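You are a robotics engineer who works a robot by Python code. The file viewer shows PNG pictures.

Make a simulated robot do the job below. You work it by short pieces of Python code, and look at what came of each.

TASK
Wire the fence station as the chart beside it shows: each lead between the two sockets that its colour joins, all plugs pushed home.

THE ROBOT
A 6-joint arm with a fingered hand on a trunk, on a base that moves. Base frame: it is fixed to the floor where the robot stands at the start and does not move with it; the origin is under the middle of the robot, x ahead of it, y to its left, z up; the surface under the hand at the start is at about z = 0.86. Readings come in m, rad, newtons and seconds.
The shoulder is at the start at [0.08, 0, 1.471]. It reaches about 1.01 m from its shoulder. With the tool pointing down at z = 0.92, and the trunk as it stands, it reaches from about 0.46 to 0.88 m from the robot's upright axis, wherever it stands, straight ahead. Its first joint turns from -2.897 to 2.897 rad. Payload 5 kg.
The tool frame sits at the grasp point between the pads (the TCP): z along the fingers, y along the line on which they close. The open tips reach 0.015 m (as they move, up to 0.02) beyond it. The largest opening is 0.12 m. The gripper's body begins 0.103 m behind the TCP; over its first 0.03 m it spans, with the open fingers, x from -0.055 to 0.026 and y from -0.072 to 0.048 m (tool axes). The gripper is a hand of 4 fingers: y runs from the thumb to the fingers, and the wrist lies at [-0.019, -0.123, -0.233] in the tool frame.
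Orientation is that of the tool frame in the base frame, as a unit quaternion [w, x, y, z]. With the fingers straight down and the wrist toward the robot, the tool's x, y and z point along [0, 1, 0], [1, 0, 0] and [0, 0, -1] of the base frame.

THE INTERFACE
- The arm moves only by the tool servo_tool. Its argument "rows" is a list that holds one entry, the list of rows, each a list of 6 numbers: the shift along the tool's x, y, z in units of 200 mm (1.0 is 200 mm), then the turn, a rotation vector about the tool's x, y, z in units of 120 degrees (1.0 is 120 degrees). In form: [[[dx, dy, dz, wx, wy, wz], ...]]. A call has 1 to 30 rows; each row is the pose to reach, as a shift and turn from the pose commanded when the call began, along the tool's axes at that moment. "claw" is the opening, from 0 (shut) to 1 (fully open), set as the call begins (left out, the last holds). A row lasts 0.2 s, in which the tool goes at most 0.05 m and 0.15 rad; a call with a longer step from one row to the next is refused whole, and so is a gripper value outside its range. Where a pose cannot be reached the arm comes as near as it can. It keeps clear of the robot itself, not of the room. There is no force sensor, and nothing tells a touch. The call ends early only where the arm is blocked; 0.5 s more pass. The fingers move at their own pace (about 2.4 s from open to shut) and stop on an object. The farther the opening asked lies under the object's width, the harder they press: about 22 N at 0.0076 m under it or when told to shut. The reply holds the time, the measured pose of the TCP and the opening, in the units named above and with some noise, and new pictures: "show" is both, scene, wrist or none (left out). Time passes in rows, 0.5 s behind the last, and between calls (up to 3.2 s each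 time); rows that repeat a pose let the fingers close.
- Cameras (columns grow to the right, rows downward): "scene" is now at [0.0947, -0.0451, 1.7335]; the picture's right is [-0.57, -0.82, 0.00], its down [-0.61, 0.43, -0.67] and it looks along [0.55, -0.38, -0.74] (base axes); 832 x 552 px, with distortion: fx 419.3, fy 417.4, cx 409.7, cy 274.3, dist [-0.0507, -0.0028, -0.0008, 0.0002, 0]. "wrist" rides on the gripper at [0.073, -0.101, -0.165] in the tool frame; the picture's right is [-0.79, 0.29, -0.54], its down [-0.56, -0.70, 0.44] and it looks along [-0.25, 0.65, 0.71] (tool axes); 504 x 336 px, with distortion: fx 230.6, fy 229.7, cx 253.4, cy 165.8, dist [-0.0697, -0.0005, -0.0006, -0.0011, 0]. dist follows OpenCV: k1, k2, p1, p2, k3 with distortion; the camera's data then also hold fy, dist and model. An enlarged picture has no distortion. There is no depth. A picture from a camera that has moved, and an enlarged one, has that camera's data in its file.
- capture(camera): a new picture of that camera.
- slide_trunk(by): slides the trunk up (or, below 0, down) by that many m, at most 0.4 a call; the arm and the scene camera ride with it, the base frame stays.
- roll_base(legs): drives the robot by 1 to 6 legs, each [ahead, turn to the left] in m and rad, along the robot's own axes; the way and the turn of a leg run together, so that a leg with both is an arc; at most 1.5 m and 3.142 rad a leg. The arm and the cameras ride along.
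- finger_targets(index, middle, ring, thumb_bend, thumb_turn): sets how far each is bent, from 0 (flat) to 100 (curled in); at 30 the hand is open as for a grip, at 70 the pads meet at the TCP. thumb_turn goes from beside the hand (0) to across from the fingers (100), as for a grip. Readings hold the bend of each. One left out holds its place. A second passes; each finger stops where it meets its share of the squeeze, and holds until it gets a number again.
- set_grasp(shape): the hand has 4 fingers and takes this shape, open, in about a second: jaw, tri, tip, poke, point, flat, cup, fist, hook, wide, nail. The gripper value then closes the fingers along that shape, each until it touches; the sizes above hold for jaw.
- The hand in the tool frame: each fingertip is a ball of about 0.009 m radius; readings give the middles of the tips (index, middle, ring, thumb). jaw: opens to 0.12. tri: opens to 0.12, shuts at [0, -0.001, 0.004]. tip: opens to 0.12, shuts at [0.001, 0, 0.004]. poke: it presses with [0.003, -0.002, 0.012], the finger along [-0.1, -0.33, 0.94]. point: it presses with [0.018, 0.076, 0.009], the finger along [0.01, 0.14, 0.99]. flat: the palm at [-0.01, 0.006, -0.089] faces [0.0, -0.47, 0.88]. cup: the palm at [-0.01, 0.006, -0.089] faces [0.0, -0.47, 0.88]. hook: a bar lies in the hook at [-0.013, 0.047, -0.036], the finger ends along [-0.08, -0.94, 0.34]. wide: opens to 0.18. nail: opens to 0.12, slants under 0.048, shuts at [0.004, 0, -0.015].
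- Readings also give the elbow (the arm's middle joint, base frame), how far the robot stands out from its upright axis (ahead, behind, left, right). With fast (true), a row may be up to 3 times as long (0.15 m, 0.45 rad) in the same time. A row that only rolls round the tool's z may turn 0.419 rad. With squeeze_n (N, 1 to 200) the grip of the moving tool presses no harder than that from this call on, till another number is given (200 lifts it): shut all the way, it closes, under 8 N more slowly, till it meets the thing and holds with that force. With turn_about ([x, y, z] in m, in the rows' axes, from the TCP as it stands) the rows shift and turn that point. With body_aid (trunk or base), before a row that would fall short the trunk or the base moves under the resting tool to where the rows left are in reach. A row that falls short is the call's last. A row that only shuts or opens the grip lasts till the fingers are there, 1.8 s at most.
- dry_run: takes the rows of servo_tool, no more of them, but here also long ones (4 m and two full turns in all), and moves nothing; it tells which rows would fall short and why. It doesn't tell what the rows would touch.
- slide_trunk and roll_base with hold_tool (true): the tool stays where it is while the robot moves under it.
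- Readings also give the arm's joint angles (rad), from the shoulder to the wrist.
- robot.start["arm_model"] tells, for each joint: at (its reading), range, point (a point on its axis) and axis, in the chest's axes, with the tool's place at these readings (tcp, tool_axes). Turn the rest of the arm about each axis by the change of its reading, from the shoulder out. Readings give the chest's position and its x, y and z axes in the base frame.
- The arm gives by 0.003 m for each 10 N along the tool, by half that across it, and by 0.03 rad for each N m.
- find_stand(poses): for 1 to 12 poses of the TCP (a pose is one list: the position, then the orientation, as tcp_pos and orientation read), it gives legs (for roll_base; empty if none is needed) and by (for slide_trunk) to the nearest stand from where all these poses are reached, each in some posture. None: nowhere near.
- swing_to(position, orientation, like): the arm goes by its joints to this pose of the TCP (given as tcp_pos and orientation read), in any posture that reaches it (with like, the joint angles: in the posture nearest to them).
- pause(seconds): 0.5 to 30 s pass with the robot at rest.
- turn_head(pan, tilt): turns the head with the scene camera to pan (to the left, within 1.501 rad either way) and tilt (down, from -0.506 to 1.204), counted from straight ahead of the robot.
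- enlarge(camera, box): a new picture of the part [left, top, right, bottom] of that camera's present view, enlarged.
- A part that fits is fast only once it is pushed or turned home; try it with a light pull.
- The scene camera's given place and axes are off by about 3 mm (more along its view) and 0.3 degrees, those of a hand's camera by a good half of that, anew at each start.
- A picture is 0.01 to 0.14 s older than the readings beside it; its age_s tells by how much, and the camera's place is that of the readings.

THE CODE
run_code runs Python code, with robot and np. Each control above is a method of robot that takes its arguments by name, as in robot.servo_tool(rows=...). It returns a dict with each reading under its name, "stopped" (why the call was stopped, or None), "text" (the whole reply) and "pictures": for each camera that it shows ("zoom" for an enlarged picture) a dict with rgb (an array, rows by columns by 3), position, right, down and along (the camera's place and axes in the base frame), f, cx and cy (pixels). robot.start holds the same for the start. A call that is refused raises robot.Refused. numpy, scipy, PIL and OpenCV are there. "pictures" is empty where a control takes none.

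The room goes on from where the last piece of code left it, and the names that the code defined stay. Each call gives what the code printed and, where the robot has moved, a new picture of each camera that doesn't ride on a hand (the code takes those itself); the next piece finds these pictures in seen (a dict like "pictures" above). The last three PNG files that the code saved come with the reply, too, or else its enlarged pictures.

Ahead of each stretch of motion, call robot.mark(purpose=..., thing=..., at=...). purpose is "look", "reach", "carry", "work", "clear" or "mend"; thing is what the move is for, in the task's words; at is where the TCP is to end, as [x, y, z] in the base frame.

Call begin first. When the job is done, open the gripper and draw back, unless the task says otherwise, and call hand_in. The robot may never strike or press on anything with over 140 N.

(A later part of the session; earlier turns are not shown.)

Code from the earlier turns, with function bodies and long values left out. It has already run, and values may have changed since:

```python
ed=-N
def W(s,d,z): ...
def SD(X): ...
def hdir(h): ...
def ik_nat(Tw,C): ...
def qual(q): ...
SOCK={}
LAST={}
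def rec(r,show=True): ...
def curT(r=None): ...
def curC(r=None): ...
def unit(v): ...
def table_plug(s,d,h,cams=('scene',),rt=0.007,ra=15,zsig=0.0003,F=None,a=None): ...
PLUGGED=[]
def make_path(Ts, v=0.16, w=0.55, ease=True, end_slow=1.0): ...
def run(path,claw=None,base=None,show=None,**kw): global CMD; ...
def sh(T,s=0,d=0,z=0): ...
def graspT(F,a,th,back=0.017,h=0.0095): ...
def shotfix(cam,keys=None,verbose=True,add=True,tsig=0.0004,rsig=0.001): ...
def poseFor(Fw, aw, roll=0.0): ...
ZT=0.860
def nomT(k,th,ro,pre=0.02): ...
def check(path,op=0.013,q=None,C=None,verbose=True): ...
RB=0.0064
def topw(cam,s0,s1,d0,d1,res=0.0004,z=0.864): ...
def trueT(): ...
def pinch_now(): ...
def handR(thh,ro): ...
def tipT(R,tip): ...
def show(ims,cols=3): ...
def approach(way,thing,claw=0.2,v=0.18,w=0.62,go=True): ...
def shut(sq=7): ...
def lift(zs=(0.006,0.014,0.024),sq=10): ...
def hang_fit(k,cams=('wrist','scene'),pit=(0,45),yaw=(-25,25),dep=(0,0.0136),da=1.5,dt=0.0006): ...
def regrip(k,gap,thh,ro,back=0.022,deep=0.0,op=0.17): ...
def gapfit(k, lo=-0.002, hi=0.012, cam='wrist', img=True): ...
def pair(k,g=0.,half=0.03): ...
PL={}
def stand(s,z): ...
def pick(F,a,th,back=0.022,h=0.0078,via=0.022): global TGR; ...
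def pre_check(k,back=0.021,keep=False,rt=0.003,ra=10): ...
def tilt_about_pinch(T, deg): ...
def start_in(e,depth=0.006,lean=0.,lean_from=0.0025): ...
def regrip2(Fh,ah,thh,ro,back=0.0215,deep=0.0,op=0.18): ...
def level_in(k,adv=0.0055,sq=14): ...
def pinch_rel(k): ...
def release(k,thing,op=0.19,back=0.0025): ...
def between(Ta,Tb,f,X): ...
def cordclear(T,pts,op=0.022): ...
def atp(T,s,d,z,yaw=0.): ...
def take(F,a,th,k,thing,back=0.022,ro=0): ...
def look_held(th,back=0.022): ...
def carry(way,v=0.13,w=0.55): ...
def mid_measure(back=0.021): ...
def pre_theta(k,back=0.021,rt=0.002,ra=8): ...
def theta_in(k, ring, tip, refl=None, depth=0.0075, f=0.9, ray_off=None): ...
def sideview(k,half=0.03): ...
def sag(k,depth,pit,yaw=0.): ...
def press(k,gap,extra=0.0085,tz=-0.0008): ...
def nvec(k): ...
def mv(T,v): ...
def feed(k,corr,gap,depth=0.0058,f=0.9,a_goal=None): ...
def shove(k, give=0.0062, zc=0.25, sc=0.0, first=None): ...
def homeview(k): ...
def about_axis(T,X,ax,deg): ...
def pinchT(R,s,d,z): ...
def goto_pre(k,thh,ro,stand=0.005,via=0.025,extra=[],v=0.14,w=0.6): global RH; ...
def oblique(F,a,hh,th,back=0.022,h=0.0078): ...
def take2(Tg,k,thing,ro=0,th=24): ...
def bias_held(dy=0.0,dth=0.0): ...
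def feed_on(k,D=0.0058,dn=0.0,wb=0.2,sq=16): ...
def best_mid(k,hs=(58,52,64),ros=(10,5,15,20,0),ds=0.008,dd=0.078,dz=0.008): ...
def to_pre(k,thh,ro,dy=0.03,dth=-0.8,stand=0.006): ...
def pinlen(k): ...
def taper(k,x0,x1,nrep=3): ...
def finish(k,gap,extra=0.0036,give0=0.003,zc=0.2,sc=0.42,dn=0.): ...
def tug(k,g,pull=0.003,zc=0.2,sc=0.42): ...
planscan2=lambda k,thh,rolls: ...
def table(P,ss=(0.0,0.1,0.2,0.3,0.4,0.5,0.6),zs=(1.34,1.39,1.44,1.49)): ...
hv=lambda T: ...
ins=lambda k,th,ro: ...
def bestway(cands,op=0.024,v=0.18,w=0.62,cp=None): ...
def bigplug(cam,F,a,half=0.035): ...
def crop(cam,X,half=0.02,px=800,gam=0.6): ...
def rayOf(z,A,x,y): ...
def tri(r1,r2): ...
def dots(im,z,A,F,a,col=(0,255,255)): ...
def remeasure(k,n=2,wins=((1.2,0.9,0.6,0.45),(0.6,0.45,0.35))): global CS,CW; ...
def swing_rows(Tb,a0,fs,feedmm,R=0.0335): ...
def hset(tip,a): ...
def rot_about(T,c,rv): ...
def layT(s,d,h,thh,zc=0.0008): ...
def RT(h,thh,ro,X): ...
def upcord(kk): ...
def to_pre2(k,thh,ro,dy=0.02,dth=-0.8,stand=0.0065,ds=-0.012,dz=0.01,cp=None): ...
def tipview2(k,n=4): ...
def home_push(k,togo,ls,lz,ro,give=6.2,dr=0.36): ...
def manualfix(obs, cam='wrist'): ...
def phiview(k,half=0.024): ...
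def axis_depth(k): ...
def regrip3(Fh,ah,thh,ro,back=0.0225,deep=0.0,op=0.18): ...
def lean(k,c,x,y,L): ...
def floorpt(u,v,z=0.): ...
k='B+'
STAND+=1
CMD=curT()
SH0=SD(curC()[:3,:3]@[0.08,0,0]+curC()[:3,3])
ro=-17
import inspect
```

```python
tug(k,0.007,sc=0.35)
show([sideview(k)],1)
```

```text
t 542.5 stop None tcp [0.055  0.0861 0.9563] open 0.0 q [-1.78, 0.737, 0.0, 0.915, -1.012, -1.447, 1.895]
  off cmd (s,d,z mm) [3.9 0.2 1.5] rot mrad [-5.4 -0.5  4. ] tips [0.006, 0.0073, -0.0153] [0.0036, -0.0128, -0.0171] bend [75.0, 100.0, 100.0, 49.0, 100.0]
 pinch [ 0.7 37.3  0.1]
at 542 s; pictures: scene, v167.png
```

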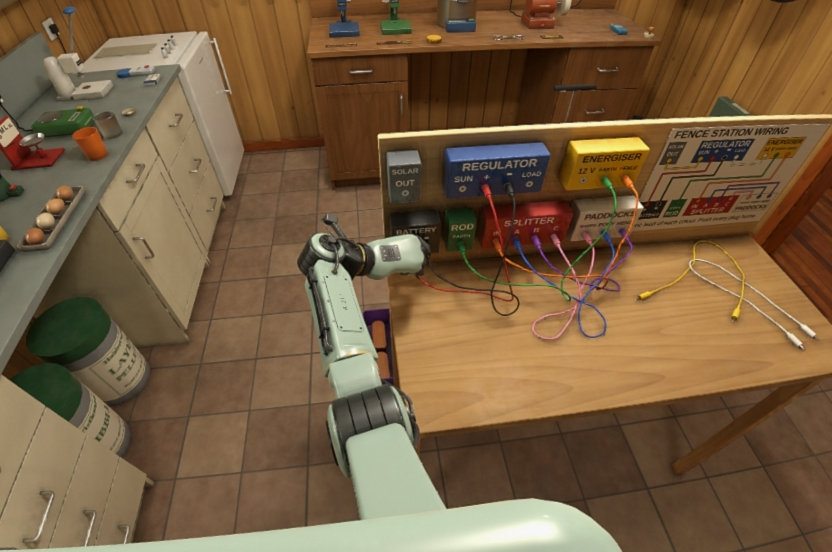

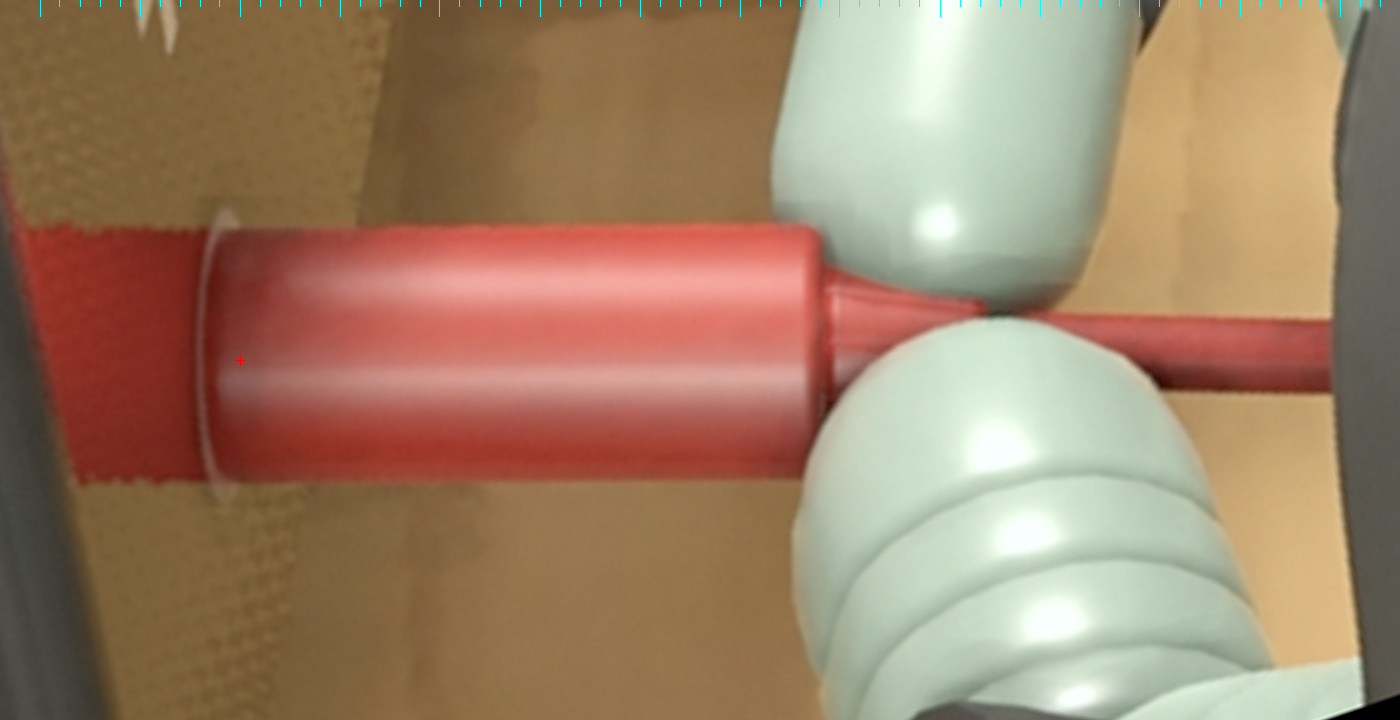

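```python
T0_,T1_=release(k,'red lead',op=0.17,back=0.0015)
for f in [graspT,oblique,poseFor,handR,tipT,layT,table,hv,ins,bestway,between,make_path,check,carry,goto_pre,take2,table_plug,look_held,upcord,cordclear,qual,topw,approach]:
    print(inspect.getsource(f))
print(PLUGGED)
```

```text
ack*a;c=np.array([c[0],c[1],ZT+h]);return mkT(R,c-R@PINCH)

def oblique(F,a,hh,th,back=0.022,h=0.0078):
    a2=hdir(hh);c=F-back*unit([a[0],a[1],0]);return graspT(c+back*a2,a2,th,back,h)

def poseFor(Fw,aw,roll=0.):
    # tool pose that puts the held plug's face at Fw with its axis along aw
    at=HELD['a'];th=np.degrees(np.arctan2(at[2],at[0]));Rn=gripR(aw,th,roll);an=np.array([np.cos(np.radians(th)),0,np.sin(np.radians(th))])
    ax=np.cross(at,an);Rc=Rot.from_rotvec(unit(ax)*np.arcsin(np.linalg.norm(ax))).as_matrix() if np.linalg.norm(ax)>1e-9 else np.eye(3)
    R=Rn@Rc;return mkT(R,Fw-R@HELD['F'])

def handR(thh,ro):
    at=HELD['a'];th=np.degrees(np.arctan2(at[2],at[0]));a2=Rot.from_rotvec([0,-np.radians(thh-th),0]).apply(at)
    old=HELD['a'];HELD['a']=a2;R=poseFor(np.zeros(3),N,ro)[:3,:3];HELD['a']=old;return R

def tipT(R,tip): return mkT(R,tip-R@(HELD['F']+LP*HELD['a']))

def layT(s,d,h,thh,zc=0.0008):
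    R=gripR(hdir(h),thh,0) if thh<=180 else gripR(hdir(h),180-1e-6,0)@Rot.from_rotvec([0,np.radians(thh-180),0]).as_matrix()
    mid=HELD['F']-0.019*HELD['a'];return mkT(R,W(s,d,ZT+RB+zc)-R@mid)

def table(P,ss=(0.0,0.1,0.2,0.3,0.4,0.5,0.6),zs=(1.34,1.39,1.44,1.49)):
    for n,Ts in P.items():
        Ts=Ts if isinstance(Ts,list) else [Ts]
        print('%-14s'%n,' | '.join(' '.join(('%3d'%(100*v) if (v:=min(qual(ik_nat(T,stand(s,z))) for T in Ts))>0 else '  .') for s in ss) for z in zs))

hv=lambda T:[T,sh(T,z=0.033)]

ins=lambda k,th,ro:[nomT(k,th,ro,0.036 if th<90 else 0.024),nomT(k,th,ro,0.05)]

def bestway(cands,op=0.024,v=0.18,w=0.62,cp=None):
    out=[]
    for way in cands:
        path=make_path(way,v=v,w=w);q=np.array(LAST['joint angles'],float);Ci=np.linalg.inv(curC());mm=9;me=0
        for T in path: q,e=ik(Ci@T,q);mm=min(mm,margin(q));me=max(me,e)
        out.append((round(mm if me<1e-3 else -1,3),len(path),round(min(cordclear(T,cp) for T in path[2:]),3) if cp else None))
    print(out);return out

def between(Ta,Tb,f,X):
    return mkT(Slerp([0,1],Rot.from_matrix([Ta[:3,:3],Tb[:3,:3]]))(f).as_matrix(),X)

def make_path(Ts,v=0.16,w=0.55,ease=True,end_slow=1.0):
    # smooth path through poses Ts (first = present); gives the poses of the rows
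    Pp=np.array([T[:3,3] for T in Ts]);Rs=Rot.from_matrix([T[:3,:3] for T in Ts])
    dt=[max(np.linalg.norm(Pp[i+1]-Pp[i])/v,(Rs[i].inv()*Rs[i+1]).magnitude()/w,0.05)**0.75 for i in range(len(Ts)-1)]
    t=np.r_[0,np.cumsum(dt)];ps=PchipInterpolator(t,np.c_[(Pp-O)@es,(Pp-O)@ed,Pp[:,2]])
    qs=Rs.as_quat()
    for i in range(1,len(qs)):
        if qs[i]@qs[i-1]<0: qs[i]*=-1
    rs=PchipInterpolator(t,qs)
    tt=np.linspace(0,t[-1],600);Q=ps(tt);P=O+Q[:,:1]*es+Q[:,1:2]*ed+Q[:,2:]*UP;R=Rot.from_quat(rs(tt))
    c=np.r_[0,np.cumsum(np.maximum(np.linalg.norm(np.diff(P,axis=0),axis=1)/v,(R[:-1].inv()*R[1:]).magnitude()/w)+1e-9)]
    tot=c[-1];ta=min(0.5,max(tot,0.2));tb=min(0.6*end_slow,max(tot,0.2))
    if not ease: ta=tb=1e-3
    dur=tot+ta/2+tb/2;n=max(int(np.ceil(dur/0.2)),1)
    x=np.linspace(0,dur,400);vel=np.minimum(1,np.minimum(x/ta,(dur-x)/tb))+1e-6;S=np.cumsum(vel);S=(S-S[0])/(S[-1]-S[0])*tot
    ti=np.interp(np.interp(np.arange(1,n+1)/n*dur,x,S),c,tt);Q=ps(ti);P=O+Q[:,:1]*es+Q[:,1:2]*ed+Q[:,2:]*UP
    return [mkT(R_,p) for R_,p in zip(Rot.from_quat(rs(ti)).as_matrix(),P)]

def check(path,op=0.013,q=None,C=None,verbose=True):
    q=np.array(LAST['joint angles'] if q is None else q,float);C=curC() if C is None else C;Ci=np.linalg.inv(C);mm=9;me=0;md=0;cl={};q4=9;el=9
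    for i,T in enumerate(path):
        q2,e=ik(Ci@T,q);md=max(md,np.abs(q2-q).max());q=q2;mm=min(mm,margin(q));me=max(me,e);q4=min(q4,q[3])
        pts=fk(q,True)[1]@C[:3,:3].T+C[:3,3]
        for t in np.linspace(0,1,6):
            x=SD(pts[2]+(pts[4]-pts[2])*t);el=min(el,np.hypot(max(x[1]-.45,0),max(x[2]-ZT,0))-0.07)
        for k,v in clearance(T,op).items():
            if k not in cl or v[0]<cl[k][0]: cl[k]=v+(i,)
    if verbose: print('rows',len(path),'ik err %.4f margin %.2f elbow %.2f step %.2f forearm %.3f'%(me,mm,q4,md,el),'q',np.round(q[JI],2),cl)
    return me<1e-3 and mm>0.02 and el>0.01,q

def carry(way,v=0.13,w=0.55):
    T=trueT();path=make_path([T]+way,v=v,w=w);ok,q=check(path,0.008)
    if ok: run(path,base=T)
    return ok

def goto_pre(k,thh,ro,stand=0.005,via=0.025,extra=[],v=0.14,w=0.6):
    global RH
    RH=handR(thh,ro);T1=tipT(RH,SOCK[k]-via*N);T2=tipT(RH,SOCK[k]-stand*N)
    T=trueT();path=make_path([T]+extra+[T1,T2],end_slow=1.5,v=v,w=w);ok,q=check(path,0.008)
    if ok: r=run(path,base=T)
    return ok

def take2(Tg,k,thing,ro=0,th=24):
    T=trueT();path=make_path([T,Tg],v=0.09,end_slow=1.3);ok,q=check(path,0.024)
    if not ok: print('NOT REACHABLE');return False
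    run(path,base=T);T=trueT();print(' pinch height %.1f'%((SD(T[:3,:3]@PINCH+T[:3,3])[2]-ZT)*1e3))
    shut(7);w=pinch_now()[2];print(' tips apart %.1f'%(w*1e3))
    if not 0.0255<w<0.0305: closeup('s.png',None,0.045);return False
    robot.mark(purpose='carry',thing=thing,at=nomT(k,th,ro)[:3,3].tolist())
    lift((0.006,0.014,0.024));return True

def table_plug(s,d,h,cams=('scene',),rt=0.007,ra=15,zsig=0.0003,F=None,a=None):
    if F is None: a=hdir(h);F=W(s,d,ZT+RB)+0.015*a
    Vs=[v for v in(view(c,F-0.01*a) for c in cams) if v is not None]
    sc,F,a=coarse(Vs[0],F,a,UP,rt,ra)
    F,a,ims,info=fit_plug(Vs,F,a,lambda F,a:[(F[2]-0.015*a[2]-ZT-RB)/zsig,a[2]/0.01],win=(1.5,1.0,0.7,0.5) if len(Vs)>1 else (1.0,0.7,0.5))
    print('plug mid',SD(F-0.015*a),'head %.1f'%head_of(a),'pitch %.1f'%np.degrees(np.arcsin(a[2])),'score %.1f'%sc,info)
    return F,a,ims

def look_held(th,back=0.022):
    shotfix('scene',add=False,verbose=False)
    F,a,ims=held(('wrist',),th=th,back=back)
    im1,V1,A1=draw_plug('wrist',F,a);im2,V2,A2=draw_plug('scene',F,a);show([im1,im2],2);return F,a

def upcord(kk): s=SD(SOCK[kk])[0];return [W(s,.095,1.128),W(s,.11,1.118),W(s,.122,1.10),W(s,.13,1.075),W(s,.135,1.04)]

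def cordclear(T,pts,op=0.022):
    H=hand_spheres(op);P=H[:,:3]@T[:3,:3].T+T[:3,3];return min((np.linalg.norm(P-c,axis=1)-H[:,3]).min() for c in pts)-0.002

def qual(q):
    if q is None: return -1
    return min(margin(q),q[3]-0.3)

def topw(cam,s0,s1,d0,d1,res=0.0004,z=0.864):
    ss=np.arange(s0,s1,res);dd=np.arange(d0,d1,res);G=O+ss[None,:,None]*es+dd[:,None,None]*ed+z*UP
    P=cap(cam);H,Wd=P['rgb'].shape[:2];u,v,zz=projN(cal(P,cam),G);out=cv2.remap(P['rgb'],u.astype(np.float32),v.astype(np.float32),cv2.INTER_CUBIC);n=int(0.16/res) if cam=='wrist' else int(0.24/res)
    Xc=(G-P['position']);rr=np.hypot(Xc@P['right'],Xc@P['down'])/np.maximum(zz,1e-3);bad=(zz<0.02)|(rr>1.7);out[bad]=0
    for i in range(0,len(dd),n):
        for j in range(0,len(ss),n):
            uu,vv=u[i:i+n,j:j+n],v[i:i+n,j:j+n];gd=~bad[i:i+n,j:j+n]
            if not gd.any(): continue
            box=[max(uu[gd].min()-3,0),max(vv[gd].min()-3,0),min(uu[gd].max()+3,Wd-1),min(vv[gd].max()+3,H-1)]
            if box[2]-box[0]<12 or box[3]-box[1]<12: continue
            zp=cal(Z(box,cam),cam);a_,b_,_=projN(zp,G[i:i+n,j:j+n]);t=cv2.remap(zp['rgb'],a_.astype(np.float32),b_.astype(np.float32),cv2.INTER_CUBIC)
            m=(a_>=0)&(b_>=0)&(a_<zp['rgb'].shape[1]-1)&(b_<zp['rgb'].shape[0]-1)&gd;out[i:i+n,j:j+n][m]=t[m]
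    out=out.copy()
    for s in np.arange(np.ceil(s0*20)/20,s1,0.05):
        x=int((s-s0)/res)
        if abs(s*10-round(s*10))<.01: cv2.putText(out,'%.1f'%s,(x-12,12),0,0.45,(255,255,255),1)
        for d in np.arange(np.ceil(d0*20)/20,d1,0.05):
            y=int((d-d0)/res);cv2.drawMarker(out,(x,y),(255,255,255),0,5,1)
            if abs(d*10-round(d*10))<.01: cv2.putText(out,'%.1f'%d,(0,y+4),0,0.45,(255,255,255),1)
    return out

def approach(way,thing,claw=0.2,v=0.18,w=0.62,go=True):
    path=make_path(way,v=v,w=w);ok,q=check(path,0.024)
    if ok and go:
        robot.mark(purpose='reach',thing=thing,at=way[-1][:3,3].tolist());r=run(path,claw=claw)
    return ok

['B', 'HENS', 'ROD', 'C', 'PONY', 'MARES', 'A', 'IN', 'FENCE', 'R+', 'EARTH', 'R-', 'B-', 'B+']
at 543 s; pictures: scene
```

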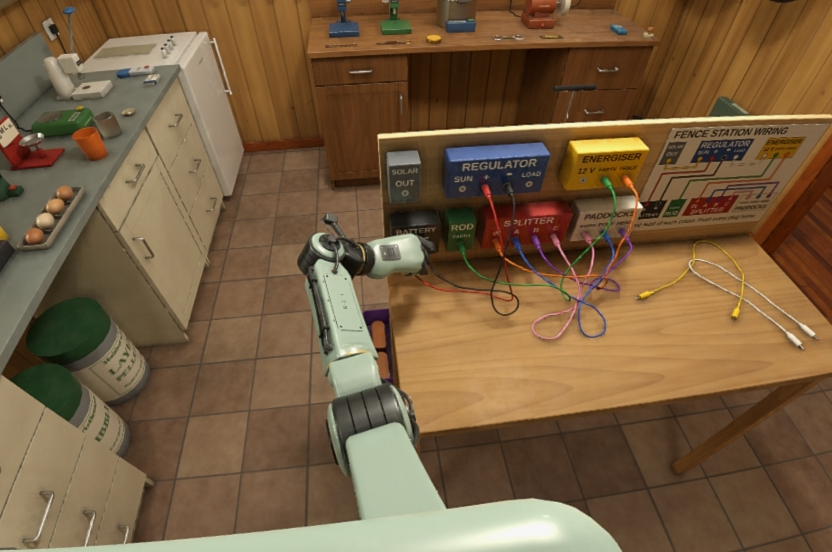

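```python
im=topw('scene',0.0,1.06,0.0,0.46,res=0.0006);show([im],1)
```

```text
at 543 s; pictures: v168.png
```

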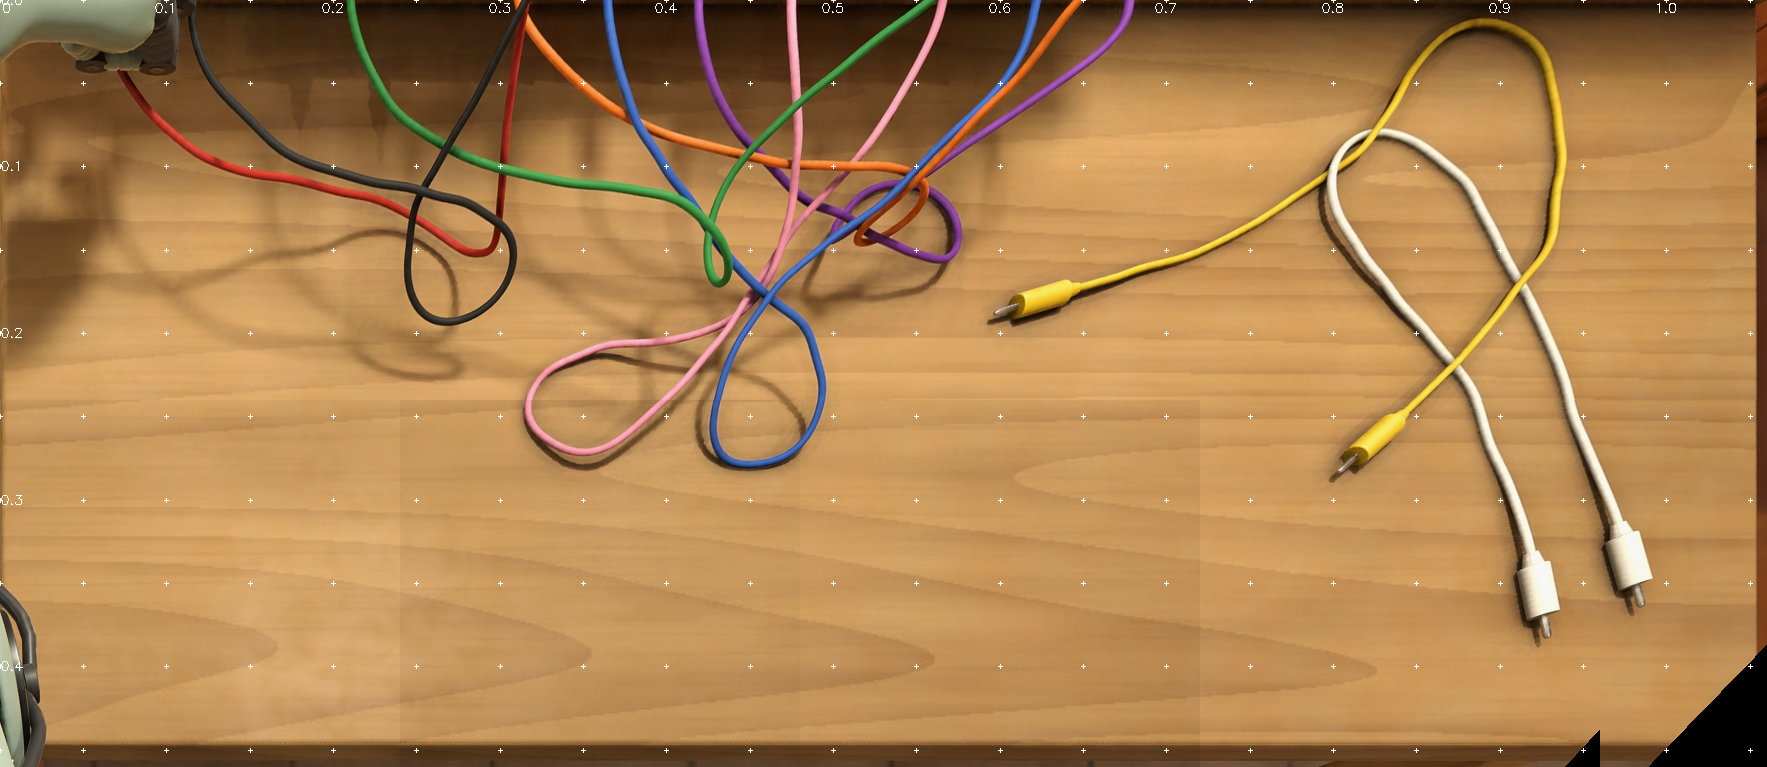

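```python
print(SH0,[ (j['range']) for j in robot.start['arm_model']['joints']] if 'joints' in robot.start['arm_model'] else robot.start['arm_model'].keys())
P_={}
for (s_,d_) in((0.5,0.33),(0.62,0.3)):
  for h in(-40,-50,-60,-70,-80):
    for th in (24,):
        a=hdir(h);P_['%.2f h%d t%d'%(s_,h,th)]=hv(graspT(W(s_,d_,ZT+RB),a,th,0.0235,0.0078))
table(P_,ss=(-0.2,-0.1,0.0,0.1,0.2,0.3,0.4),zs=(1.30,1.40,1.47))
F,a=PL['Y1']
table({'Y1':hv(graspT(F,a,24,0.0235,0.0078)),'Y1-20':hv(oblique(F,a,87,24,0.0235)),'SUN':ins('SUN',24,-19),'OUT':ins('OUT',24,0),'OUTphi':ins('OUT',152,0),'OUTphi-15':ins('OUT',152,-15)},ss=(-0.1,0.0,0.1,0.2,0.3,0.4,0.5,0.6),zs=(1.34,1.40,1.47))
```

```text
[0.0111 0.8321 1.4012] dict_keys(['at', 'range', 'point', 'axis', 'slides', 'tcp', 'tool_axes'])
0.50 h-40 t24    4  54  35  20   5   .   . |   .  43  55  39  24   9   . |   .   .  57  54  38  23  10
0.50 h-50 t24    .  47  27  11   .   .   . |   .  14  46  29  14   .   . |   .   .  36  44  28  14   2
0.50 h-60 t24    .  37  19   2   .   .   . |   .   .  39  21   5   .   . |   .   .   .  36  20   6   .
0.50 h-70 t24    .   .  13   .   .   .   . |   .   .  10  14   .   .   . |   .   .   .  16  15   1   .
0.50 h-80 t24    .   .  10   .   .   .   . |   .   .   .  11   .   .   . |   .   .   .   .   8   .   .
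0.62 h-40 t24    .   .  51  41  25  10   . |   .   .   .  62  44  29  14 |   .   .   .  24  59  43  28
0.62 h-50 t24    .   .  26  33  16   1   . |   .   .   .  42  35  19   5 |   .   .   .   .  45  34  20
0.62 h-60 t24    .   .   .  27   8   .   . |   .   .   .   .  28  11   . |   .   .   .   .   8  27  13
0.62 h-70 t24    .   .   .  23   2   .   . |   .   .   .   .  24   6   . |   .   .   .   .   .   8  10
0.62 h-80 t24    .   .   .   .   .   .   . |   .   .   .   .   .   4   . |   .   .   .   .   .   .   .
Y1               .   .   .   .   .  29  49  51 |   .   .   .   .   .   .  49  64 |   .   .   .   .   .   .   .  44
Y1-20            .   .   .   .  28  61  60  63 |   .   .   .   .   .  56  74  77 |   .   .   .   .   .  10  58  77
SUN             50  39  29  22  17   .   .   . |  57  46  35  27  22   .   .   . |  68  55  44  35  29   .   .   .
OUT             20  13   9   8  14   .   .   . |  29  21  17  16  18   .   .   . |  40  32  27  26   .   .   .   .
OUTphi          20  20  23  30  40  53   .   . |  27  27  31  38  48  50   .   . |  21  37  42  50  60  41   .   .
OUTphi-15       14  13  15  21  31  33   .   . |  22  21  24  30  40  31   .   . |  33  33  36  43  53  20   .   .
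at 543 s; pictures: none, as the robot has not moved
```

```python
F,a=PL['Y1'];Tg=graspT(F,a,24,0.0235,0.0078)
table({'Y1':hv(Tg),'Y1-8':hv(oblique(F,a,99,24,0.0235))},ss=(0.42,0.44,0.46,0.48,0.5),zs=(1.40,))
DS=0.45
Ttr=sh(Tg,s=-DS-0.03,d=0.13,z=0.11)
cpr=[W(.048,.095,.968),W(.05,.11,.96),W(.055,.125,.94),W(.065,.135,.92)]
c=[[T0_,T1_,between(T1_,Ttr,f,W(s_,d_,z_)),Ttr] for f,s_,d_,z_ in((0.2,0.04,0.17,1.02),(0.3,0.05,0.19,1.02),(0.15,0.035,0.16,1.01))]
bestway(c,cp=cpr)
for w_ in c: check(make_path(w_,v=0.18,w=0.62),0.024)
print(SD(Ttr[:3,3]))
```

```text
Y1               .  19  32  42  49
Y1-8            37  46  54  61  66
[(np.float64(0.222), 20, np.float64(0.048)), (np.float64(0.222), 20, np.float64(0.046)), (np.float64(0.222), 20, np.float64(0.046))]
rows 20 ik err 0.0001 margin 0.22 elbow 0.93 step 0.24 forearm 0.175 q [-1.    0.42  1.63  0.76 -1.79 -0.46] {'table': (0.099, 11, 0), 'board': (0.0779, 0, 0), 'box': (0.0319, 0, 0), 'plug': (0.0074, 0, 0)}
rows 20 ik err 0.0001 margin 0.22 elbow 0.93 step 0.25 forearm 0.173 q [-1.    0.42  1.63  0.76 -1.79 -0.46] {'table': (0.0989, 11, 0), 'board': (0.0779, 0, 0), 'box': (0.0319, 0, 0), 'plug': (0.0073, 0, 0)}
rows 20 ik err 0.0001 margin 0.22 elbow 0.93 step 0.24 forearm 0.174 q [-1.    0.42  1.63  0.76 -1.79 -0.46] {'table': (0.0991, 11, 0), 'board': (0.0778, 0, 0), 'box': (0.0318, 0, 0), 'plug': (0.0076, 0, 0)}
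[0.1472 0.3102 0.9614]
at 543 s; pictures: none, as the robot has not moved
```

```python
path=make_path(c[0],v=0.18,w=0.62)
robot.mark(purpose='clear',thing='red lead',at=Ttr[:3,3].tolist())
run(path,base=T0_,claw=0.195)
robot.mark(purpose='reach',thing='yellow lead',at=sh(Ttr,s=DS)[:3,3].tolist())
r=robot.roll_base(legs=[[DS,0]]);rec(r);STAND+=1;CMD=curT();SH0=SD(curC()[:3,:3]@[0.08,0,0]+curC()[:3,3]);print(SH0,r['stopped'])
shotfix('scene',add=False)
F,a,ims=table_plug(0,0,0,cams=('scene',),F=PL['Y1'][0],a=PL['Y1'][1],rt=0.012);show(ims,2)
```

```text
t 548.0 stop None tcp [0.1517 0.3115 0.9618] open 0.024 q [-0.993, 0.424, 0.0, 1.621, 0.759, -1.791, -0.471]
  off cmd (s,d,z mm) [4.5 1.2 0.4] rot mrad [-0.3  0.3 -2. ] tips [0.0038, 0.0213, -0.0147] [0.0028, -0.0208, -0.0169] bend [72.0, 93.0, 95.0, 48.0, 100.0]
t 551.1 stop None tcp [0.6009 0.3103 0.9624] open 0.024 q [-0.993, 0.424, 0.0, 1.621, 0.759, -1.791, -0.469]
[0.4622 0.8329 1.4   ] None
 fix scene ['OUT', 'SUN', 'LOAD', '12V'] [-0.07  0.04  0.09  0.01  0.03 -0.1 ] rms 0.04
plug mid [0.6213 0.1797 0.8664] head 109.7 pitch 0.1 score 9.6 ['7:-0.08 4:-0.12 0:0.00 1:0.26 0:0.00 1:-0.09']
at 551 s; pictures: scene, v169.png
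```

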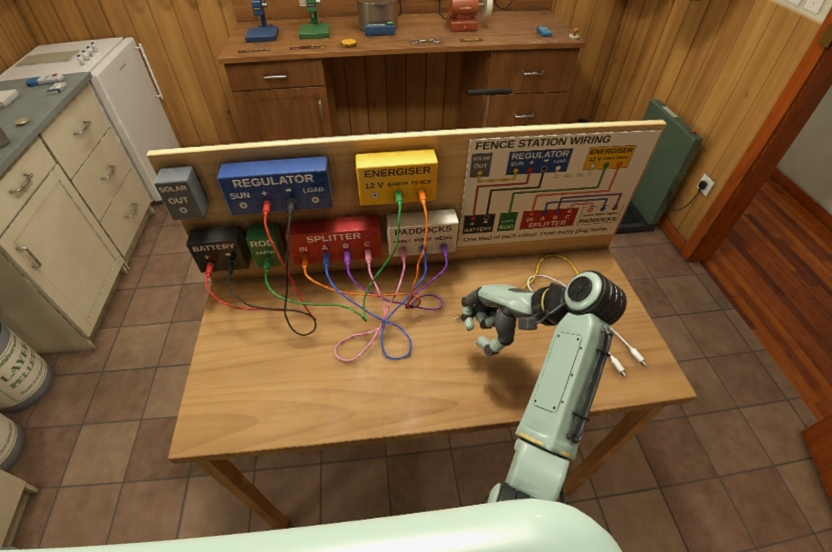

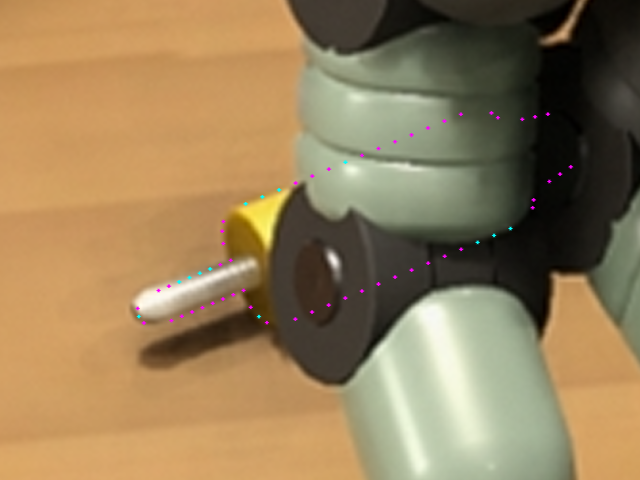

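```python
F,a=PL['Y1'];Th=sh(oblique(F,a,103,24,0.0235),z=0.033)
T=trueT();path=make_path([T,Th],v=0.16,w=0.6);ok,q=check(path,0.024)
if ok:
    robot.mark(purpose='reach',thing='yellow lead',at=Th[:3,3].tolist());run(path,base=T)
    shotfix('wrist',add=False,tsig=0.001)
    F2,a2,ims=table_plug(0,0,0,cams=('wrist',),rt=0.004,ra=8,F=F,a=a);show(ims,2)
```

```text
rows 8 ik err 0.0000 margin 0.23 elbow 0.90 step 0.15 forearm 0.159 q [-1.07  0.71  0.9   0.72 -1.36 -0.65] {'table': (0.0358, 2, 7), 'board': (0.1079, 3, 7), 'box': (0.0647, 3, 7), 'plug': (0.0523, 3, 7)}
t 553.0 stop None tcp [0.6264 0.1786 0.8847] open 0.024 q [-1.07, 0.716, 0.0, 0.881, 0.723, -1.356, -0.656]
  off cmd (s,d,z mm) [-0.7 -1.4  0.3] rot mrad [ 0.   4.2 -1.7] tips [0.0038, 0.0213, -0.0147] [0.0028, -0.0208, -0.0169] bend [72.0, 93.0, 95.0, 48.0, 100.0]
 fix wrist [] [0. 0. 0. 0. 0. 0.] rms 0.00
plug mid [0.6207 0.1814 0.8664] head 107.2 pitch 0.2 score 14.2 ['15:-0.03 11:0.09 0:0.00 5:-0.01 0:0.00 1:0.07']
at 553 s; pictures: scene, v170.png
```

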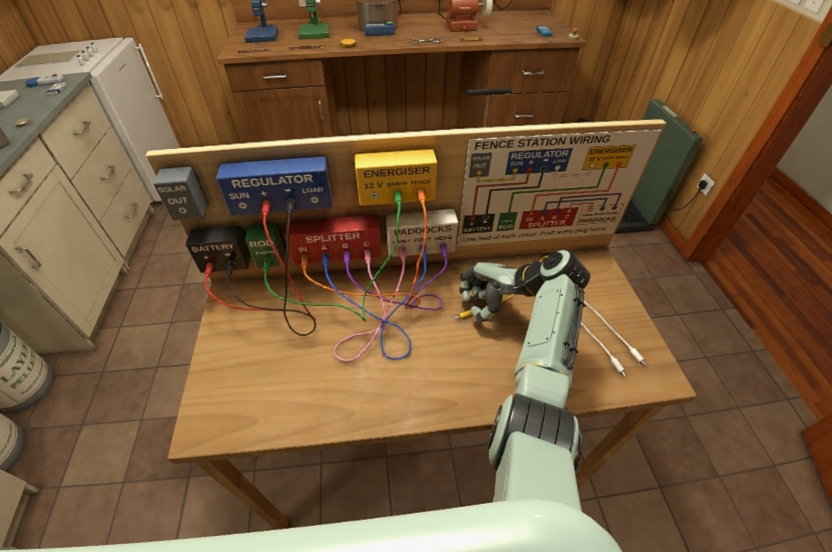

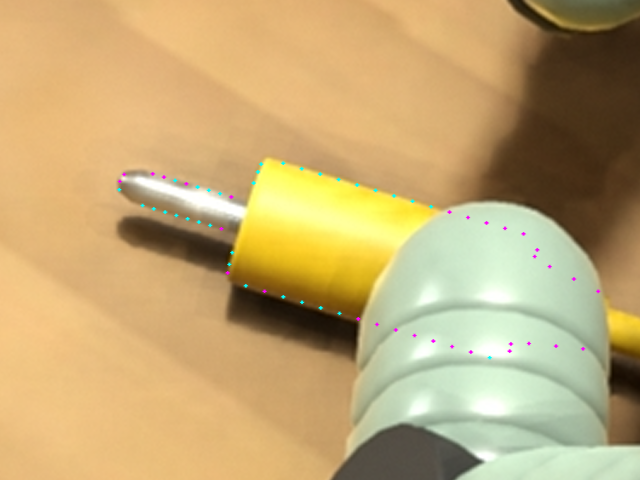

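```python
k='SUN';ro=-19
ok=take2(oblique(F2,a2,104,24,back=0.0235),k,'yellow lead',ro=ro)
if ok: look_held(24,0.0235)
```

```text
rows 4 ik err 0.0001 margin 0.65 elbow 0.76 step 0.06 forearm 0.126 q [-1.07  0.73  0.76  0.74 -1.28 -0.74] {'table': (0.0028, 2, 3), 'board': (0.1087, 3, 2), 'box': (0.067, 3, 0), 'plug': (0.0561, 3, 0)}
t 554.0 stop None tcp [0.6272 0.1777 0.8536] open 0.0239 q [-1.073, 0.738, 0.0, 0.747, 0.745, -1.274, -0.749]
  off cmd (s,d,z mm) [ 1.6 -3.   2.2] rot mrad [-9.3 -1.8 -2.2] tips [0.0038, 0.0213, -0.0147] [0.0028, -0.0208, -0.0169] bend [72.0, 93.0, 95.0, 48.0, 100.0]
 pinch height 10.8
t 555.1 stop None tcp [0.627  0.1776 0.8539] open 0.0077 q [-1.073, 0.737, 0.0, 0.752, 0.742, -1.274, -0.745]
  tips [0.005, 0.0109, -0.0141] [0.0034, -0.018, -0.0175] bend [75.0, 93.0, 95.0, 48.0, 100.0]
 tips apart 29.1
t 556.2 stop None tcp [0.6241 0.1779 0.8753] open 0.0044 q [-1.075, 0.716, 0.0, 0.855, 0.726, -1.335, -0.688]
  off cmd (s,d,z mm) [-1.5 -2.9 -0.1] rot mrad [-7.9 -5.9 -1.9] tips [0.0054, 0.0102, -0.0136] [0.0029, -0.0159, -0.0162] bend [75.0, 99.0, 100.0, 48.0, 100.0]
 held tip [35.9 -4.1  2. ] a [ 0.919 -0.129  0.373] theta 22.1 front 22.4 off axis [-1.4  0.4  3.5] a.y -0.004 tips 26.3 ['19:-0.03 12:0.01 2:0.12 6:0.02 2:0.05 3:0.11']
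at 556 s; pictures: scene, v171.png
```

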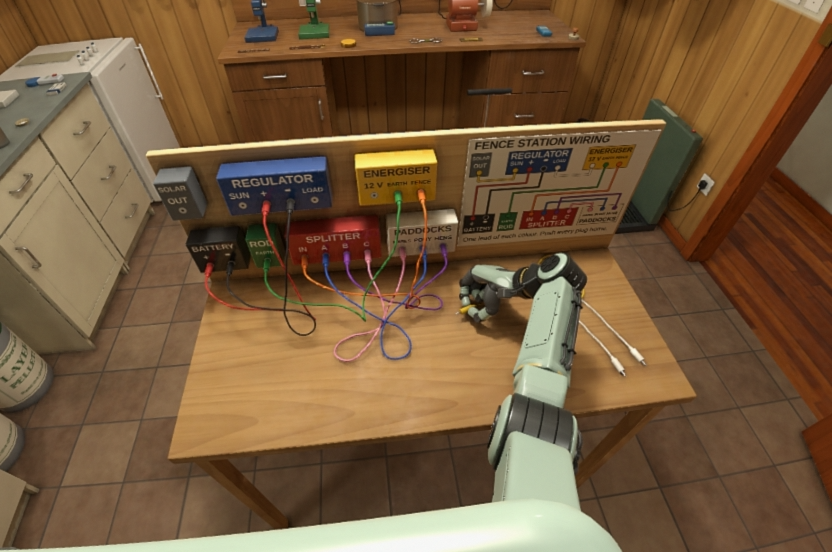

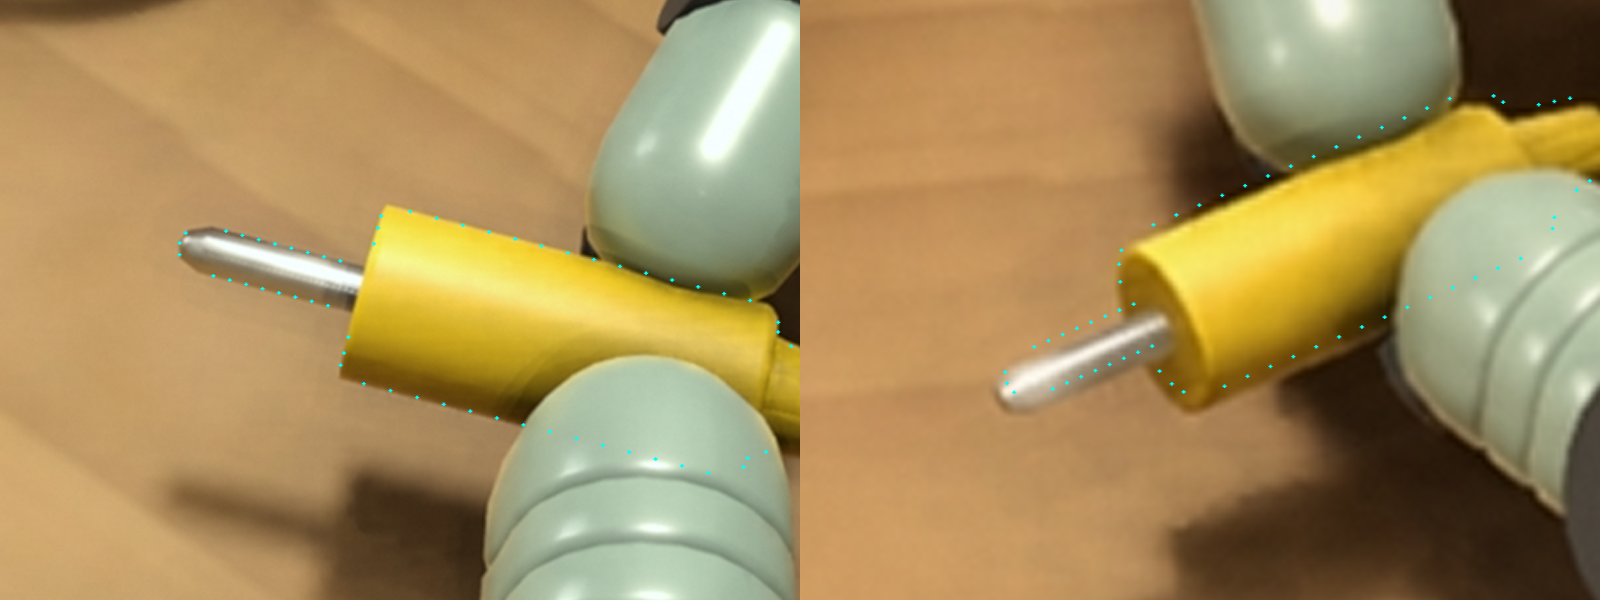

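```python
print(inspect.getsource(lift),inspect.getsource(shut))
print({x:LAST[x] for x in LAST if 'stand' in x or 'out' in x})
C0=stand(0.0,1.40)
for h in (70,95,115):
  print('h',h)
  for d_ in (0.36,0.42,0.48,0.54,0.6):
    print(d_,' '.join('%3d'%(100*qual(ik_nat(poseFor(W(s_,d_,0.94),hdir(h),0),C0))) for s_ in(-0.3,-0.2,-0.1,0,0.1,0.2,0.3,0.4)))
def drag(path,L=0.62,n=31):
    # chain from the crossing under white
    pts=np.array([[.645,.173],[.72,.15],[.80,.105],[.825,.08],[.85,.04],[.89,.012],[.925,.035],[.937,.09],[.93,.145],[.91,.17],[.87,.22],[.845,.247],[.82,.265]])
    c=np.r_[0,np.cumsum(np.linalg.norm(np.diff(pts,axis=0),axis=1))];t=np.linspace(0,c[-1],n);X=np.c_[np.interp(t,c,pts[:,0]),np.interp(t,c,pts[:,1])];l=c[-1]/(n-1)
    for p0,p1 in zip(path[:-1],path[1:]):
        for f in np.linspace(0,1,100):
            X[0]=np.array(p0)+(np.array(p1)-p0)*f
            for i in range(1,n): X[i]=X[i-1]+l*unit(X[i]-X[i-1])
    return X,c[-1]
for p in ([(.645,.173),(.56,.40),(.1,.40)],[(.645,.173),(.56,.40),(.0,.40)],[(.645,.173),(.56,.40),(-.1,.40)],[(.645,.173),(.56,.36),(.0,.5)]):
    X,L=drag(p);print(L,np.round(X[::5],2).tolist())
```

```text
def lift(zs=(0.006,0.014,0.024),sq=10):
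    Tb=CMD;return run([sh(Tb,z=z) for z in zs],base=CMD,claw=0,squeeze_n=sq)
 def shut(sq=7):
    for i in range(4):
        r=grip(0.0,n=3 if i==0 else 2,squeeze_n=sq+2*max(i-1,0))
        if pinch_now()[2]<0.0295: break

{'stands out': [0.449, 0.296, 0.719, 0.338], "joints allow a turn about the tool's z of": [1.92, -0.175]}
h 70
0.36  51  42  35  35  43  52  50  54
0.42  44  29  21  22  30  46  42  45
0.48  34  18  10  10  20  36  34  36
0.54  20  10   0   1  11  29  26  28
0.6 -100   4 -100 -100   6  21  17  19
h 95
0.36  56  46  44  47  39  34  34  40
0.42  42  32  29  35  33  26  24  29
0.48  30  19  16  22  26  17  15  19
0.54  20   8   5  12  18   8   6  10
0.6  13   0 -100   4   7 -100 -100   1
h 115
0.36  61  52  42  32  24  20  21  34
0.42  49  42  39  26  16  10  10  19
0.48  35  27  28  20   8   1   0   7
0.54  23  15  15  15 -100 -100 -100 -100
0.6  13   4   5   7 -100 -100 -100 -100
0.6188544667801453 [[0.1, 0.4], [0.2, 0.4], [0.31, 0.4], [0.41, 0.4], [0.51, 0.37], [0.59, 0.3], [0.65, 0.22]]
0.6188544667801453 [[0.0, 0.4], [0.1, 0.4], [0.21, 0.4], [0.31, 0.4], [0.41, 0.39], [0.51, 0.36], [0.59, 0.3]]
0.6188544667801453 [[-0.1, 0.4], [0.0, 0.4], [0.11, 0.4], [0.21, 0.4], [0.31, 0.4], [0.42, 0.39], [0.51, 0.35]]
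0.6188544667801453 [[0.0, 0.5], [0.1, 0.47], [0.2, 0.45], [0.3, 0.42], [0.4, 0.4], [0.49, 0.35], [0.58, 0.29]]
at 556 s; pictures: none, as the robot has not moved
```

```python
def drag2(pts,path,n=32,mp=0.8,air=0.15,step=0.003,out=None):
    c=np.r_[0,np.cumsum(np.linalg.norm(np.diff(pts,axis=0),axis=1))];t=np.linspace(0,c[-1],n);X=np.c_[np.interp(t,c,pts[:,0]),np.interp(t,c,pts[:,1])];l=c[-1]/(n-1)
    m=np.ones(n)/n;m[t<air]*=0.15;m[-2:]+=mp/2;tr=[];V=np.ones((n,2))*step
    for p0,p1 in zip(path[:-1],path[1:]):
        p0=np.array(p0);p1=np.array(p1);ns=int(np.linalg.norm(p1-p0)/step)+1
        for f in np.linspace(0,1,ns+1)[1:]:
            d0=p0+(p1-p0)*f-X[0];D=np.diff(X,axis=0);Ln=np.linalg.norm(D,axis=1);U=D/Ln[:,None]
            J=np.zeros((n-1,2*n))
            for i in range(n-1): J[i,2*i:2*i+2]=-U[i];J[i,2*i+2:2*i+4]=U[i]
            b=(l-Ln)-J[:,:2]@d0;Jr=J[:,2:]
            for it in range(3):
                wi=np.repeat((np.linalg.norm(V[1:],axis=1)+step*0.05)/m[1:],2);dx=wi*(Jr.T@np.linalg.solve((Jr*wi)@Jr.T+1e-7*np.eye(n-1),b));V[1:]=dx.reshape(-1,2)
            X[0]+=d0;X[1:]+=V[1:];tr.append(X[-1].copy())
    return X,np.array(tr)
pts=np.array([[.645,.173],[.72,.15],[.80,.105],[.825,.08],[.85,.04],[.89,.012],[.925,.035],[.937,.09],[.93,.145],[.91,.17],[.87,.22],[.845,.247],[.82,.265]])
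for p in ([(.645,.173),(.55,.36),(.35,.47),(-.15,.47)],[(.645,.173),(.56,.37),(.35,.52),(-.15,.52)],[(.645,.173),(.56,.37),(.35,.44),(-.15,.44)]):
  for mp in (0.4,1.2):
    X,tr=drag2(pts,p,mp=mp);print(np.round(X[::6],2).tolist(),np.round(X[-1],2),'head %.0f'%np.degrees(np.arctan2(-(X[-1]-X[-3])[0],-(X[-1]-X[-3])[1])),np.round(tr[::35],2).tolist())
```

```text
[[-0.15, 0.47], [0.75, 0.12], [0.84, 0.06], [0.93, 0.05], [0.92, 0.16], [0.84, 0.25]] [0.82 0.27] head 128 [[0.82, 0.27], [0.82, 0.27], [0.82, 0.27], [0.82, 0.27], [0.82, 0.27], [0.82, 0.27], [0.82, 0.27], [0.82, 0.27], [0.82, 0.27]]
[[-0.15, 0.47], [0.7, 0.12], [0.81, 0.09], [0.92, 0.05], [0.92, 0.16], [0.84, 0.25]] [0.82 0.26] head 128 [[0.82, 0.27], [0.82, 0.27], [0.82, 0.27], [0.82, 0.27], [0.82, 0.27], [0.82, 0.27], [0.82, 0.27], [0.82, 0.26], [0.82, 0.26]]
[[-0.15, 0.52], [0.75, 0.13], [0.84, 0.05], [0.93, 0.05], [0.92, 0.16], [0.84, 0.25]] [0.82 0.27] head 128 [[0.82, 0.27], [0.82, 0.27], [0.82, 0.27], [0.82, 0.27], [0.82, 0.27], [0.82, 0.27], [0.82, 0.27], [0.82, 0.27], [0.82, 0.27], [0.82, 0.27]]
[[-0.15, 0.52], [0.74, 0.09], [0.84, 0.05], [0.93, 0.05], [0.92, 0.16], [0.84, 0.25]] [0.82 0.27] head 128 [[0.82, 0.27], [0.82, 0.27], [0.82, 0.27], [0.82, 0.27], [0.82, 0.27], [0.82, 0.27], [0.82, 0.27], [0.82, 0.27], [0.82, 0.27], [0.82, 0.27]]
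[[-0.15, 0.44], [0.75, 0.13], [0.84, 0.05], [0.93, 0.05], [0.92, 0.16], [0.84, 0.25]] [0.82 0.27] head 128 [[0.82, 0.27], [0.82, 0.27], [0.82, 0.27], [0.82, 0.27], [0.82, 0.27], [0.82, 0.27], [0.82, 0.27], [0.82, 0.27], [0.82, 0.27]]
[[-0.15, 0.44], [0.75, 0.13], [0.84, 0.05], [0.93, 0.05], [0.92, 0.16], [0.84, 0.25]] [0.82 0.27] head 128 [[0.82, 0.27], [0.82, 0.27], [0.82, 0.27], [0.82, 0.27], [0.82, 0.27], [0.82, 0.27], [0.82, 0.27], [0.82, 0.27], [0.82, 0.27]]
at 556 s; pictures: none, as the robot has not moved
```

```python
def drag2(pts,path,n=20,mp=0.8,air=0.15,step=0.0004):
    c=np.r_[0,np.cumsum(np.linalg.norm(np.diff(pts,axis=0),axis=1))];t=np.linspace(0,c[-1],n);X=np.c_[np.interp(t,c,pts[:,0]),np.interp(t,c,pts[:,1])];l=c[-1]/(n-1)
    m=np.ones(n)/n;m[t<air]*=0.4;m[-2:]+=mp/2;tr=[];wi=np.repeat(1/m[1:],2);ii=np.arange(n-1)
    for p0,p1 in zip(path[:-1],path[1:]):
        p0=np.array(p0);p1=np.array(p1);ns=int(np.linalg.norm(p1-p0)/step)+1
        for f in np.linspace(0,1,ns+1)[1:]:
            d0=p0+(p1-p0)*f-X[0];D=np.diff(X,axis=0);Ln=np.linalg.norm(D,axis=1);U=D/Ln[:,None]
            J=np.zeros((n-1,n,2));J[ii,ii]=-U;J[ii,ii+1]=U;J=J.reshape(n-1,-1)
            b=0.2*(l-Ln)-J[:,:2]@d0;Jr=J[:,2:];dx=wi*(Jr.T@np.linalg.solve((Jr*wi)@Jr.T,b))
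            X[0]+=d0;X[1:]+=dx.reshape(-1,2);tr.append(X[-1].copy())
    return X,np.array(tr)
for p in ([(.645,.173),(.55,.36),(.35,.47),(-.15,.47)],[(.645,.173),(.56,.37),(.35,.52),(-.15,.52)],[(.645,.173),(.56,.37),(.35,.44),(-.15,.44)]):
  for mp in (0.4,1.2):
    X,tr=drag2(pts,p,mp=mp);print(np.round(X[::4],2).tolist(),np.round(X[-1],2),'head %.0f'%np.degrees(np.arctan2(-(X[-1]-X[-3])[0],-(X[-1]-X[-3])[1])),np.round(tr[::300],2).tolist())
```

```text
[[-0.15, 0.47], [-0.02, 0.45], [0.11, 0.43], [0.24, 0.4], [0.36, 0.38]] [0.46 0.36] head -78 [[0.82, 0.27], [0.82, 0.26], [0.82, 0.26], [0.82, 0.26], [0.82, 0.26], [0.77, 0.27], [0.67, 0.3], [0.55, 0.34]]
[[-0.15, 0.47], [-0.01, 0.44], [0.12, 0.42], [0.25, 0.4], [0.37, 0.38]] [0.47 0.36] head -78 [[0.82, 0.27], [0.82, 0.26], [0.82, 0.26], [0.82, 0.26], [0.82, 0.27], [0.78, 0.27], [0.68, 0.3], [0.56, 0.34]]
[[-0.15, 0.52], [-0.02, 0.5], [0.11, 0.47], [0.24, 0.44], [0.36, 0.41]] [0.46 0.39] head -76 [[0.82, 0.27], [0.82, 0.26], [0.82, 0.26], [0.82, 0.26], [0.82, 0.26], [0.79, 0.27], [0.69, 0.31], [0.58, 0.35], [0.47, 0.39]]
[[-0.15, 0.52], [-0.01, 0.5], [0.12, 0.47], [0.24, 0.44], [0.37, 0.41]] [0.46 0.38] head -76 [[0.82, 0.27], [0.82, 0.26], [0.82, 0.26], [0.82, 0.26], [0.82, 0.26], [0.79, 0.27], [0.69, 0.31], [0.59, 0.35], [0.48, 0.38]]
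[[-0.15, 0.44], [-0.02, 0.42], [0.11, 0.4], [0.24, 0.38], [0.37, 0.36]] [0.46 0.34] head -79 [[0.82, 0.27], [0.82, 0.26], [0.82, 0.26], [0.82, 0.26], [0.82, 0.26], [0.78, 0.26], [0.67, 0.29], [0.56, 0.32]]
[[-0.15, 0.44], [-0.01, 0.42], [0.12, 0.4], [0.25, 0.38], [0.38, 0.36]] [0.47 0.34] head -80 [[0.82, 0.27], [0.82, 0.26], [0.82, 0.26], [0.82, 0.26], [0.82, 0.26], [0.78, 0.27], [0.68, 0.3], [0.57, 0.32]]
at 556 s; pictures: none, as the robot has not moved
```

```python
way=[poseFor(W(0.565,0.27,0.915),hdir(118),0),poseFor(W(0.49,0.38,0.93),hdir(118),0),poseFor(W(0.33,0.465,0.94),hdir(108),0)]
robot.mark(purpose='carry',thing='yellow lead',at=nomT(k,24,ro)[:3,3].tolist())
carry(way,v=0.13);print(pinch_now()[2])
show([topw('scene',0.2,1.06,0.0,0.48,res=0.0006)],1)
```

```text
rows 19 ik err 0.0001 margin 0.26 elbow 0.89 step 0.13 forearm 0.152 q [-1.52 -0.19  2.3   0.45 -1.51  0.01] {'table': (0.0288, 2, 0), 'board': (0.1136, 9, 0), 'box': (0.0741, 3, 0), 'plug': (0.0594, 3, 0)}
t 560.5 stop None tcp [0.3522 0.4594 0.9289] open 0.0037 q [-1.51, -0.187, 0.0, 2.306, 0.459, -1.522, 0.0]
  off cmd (s,d,z mm) [2.5 0.5 0.5] rot mrad [ 3.6  3.  -6.9] tips [0.0054, 0.0102, -0.0136] [0.0029, -0.0159, -0.0162] bend [75.0, 100.0, 100.0, 48.0, 100.0]
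0.026348054956675644
at 560 s; pictures: scene, v172.png
```

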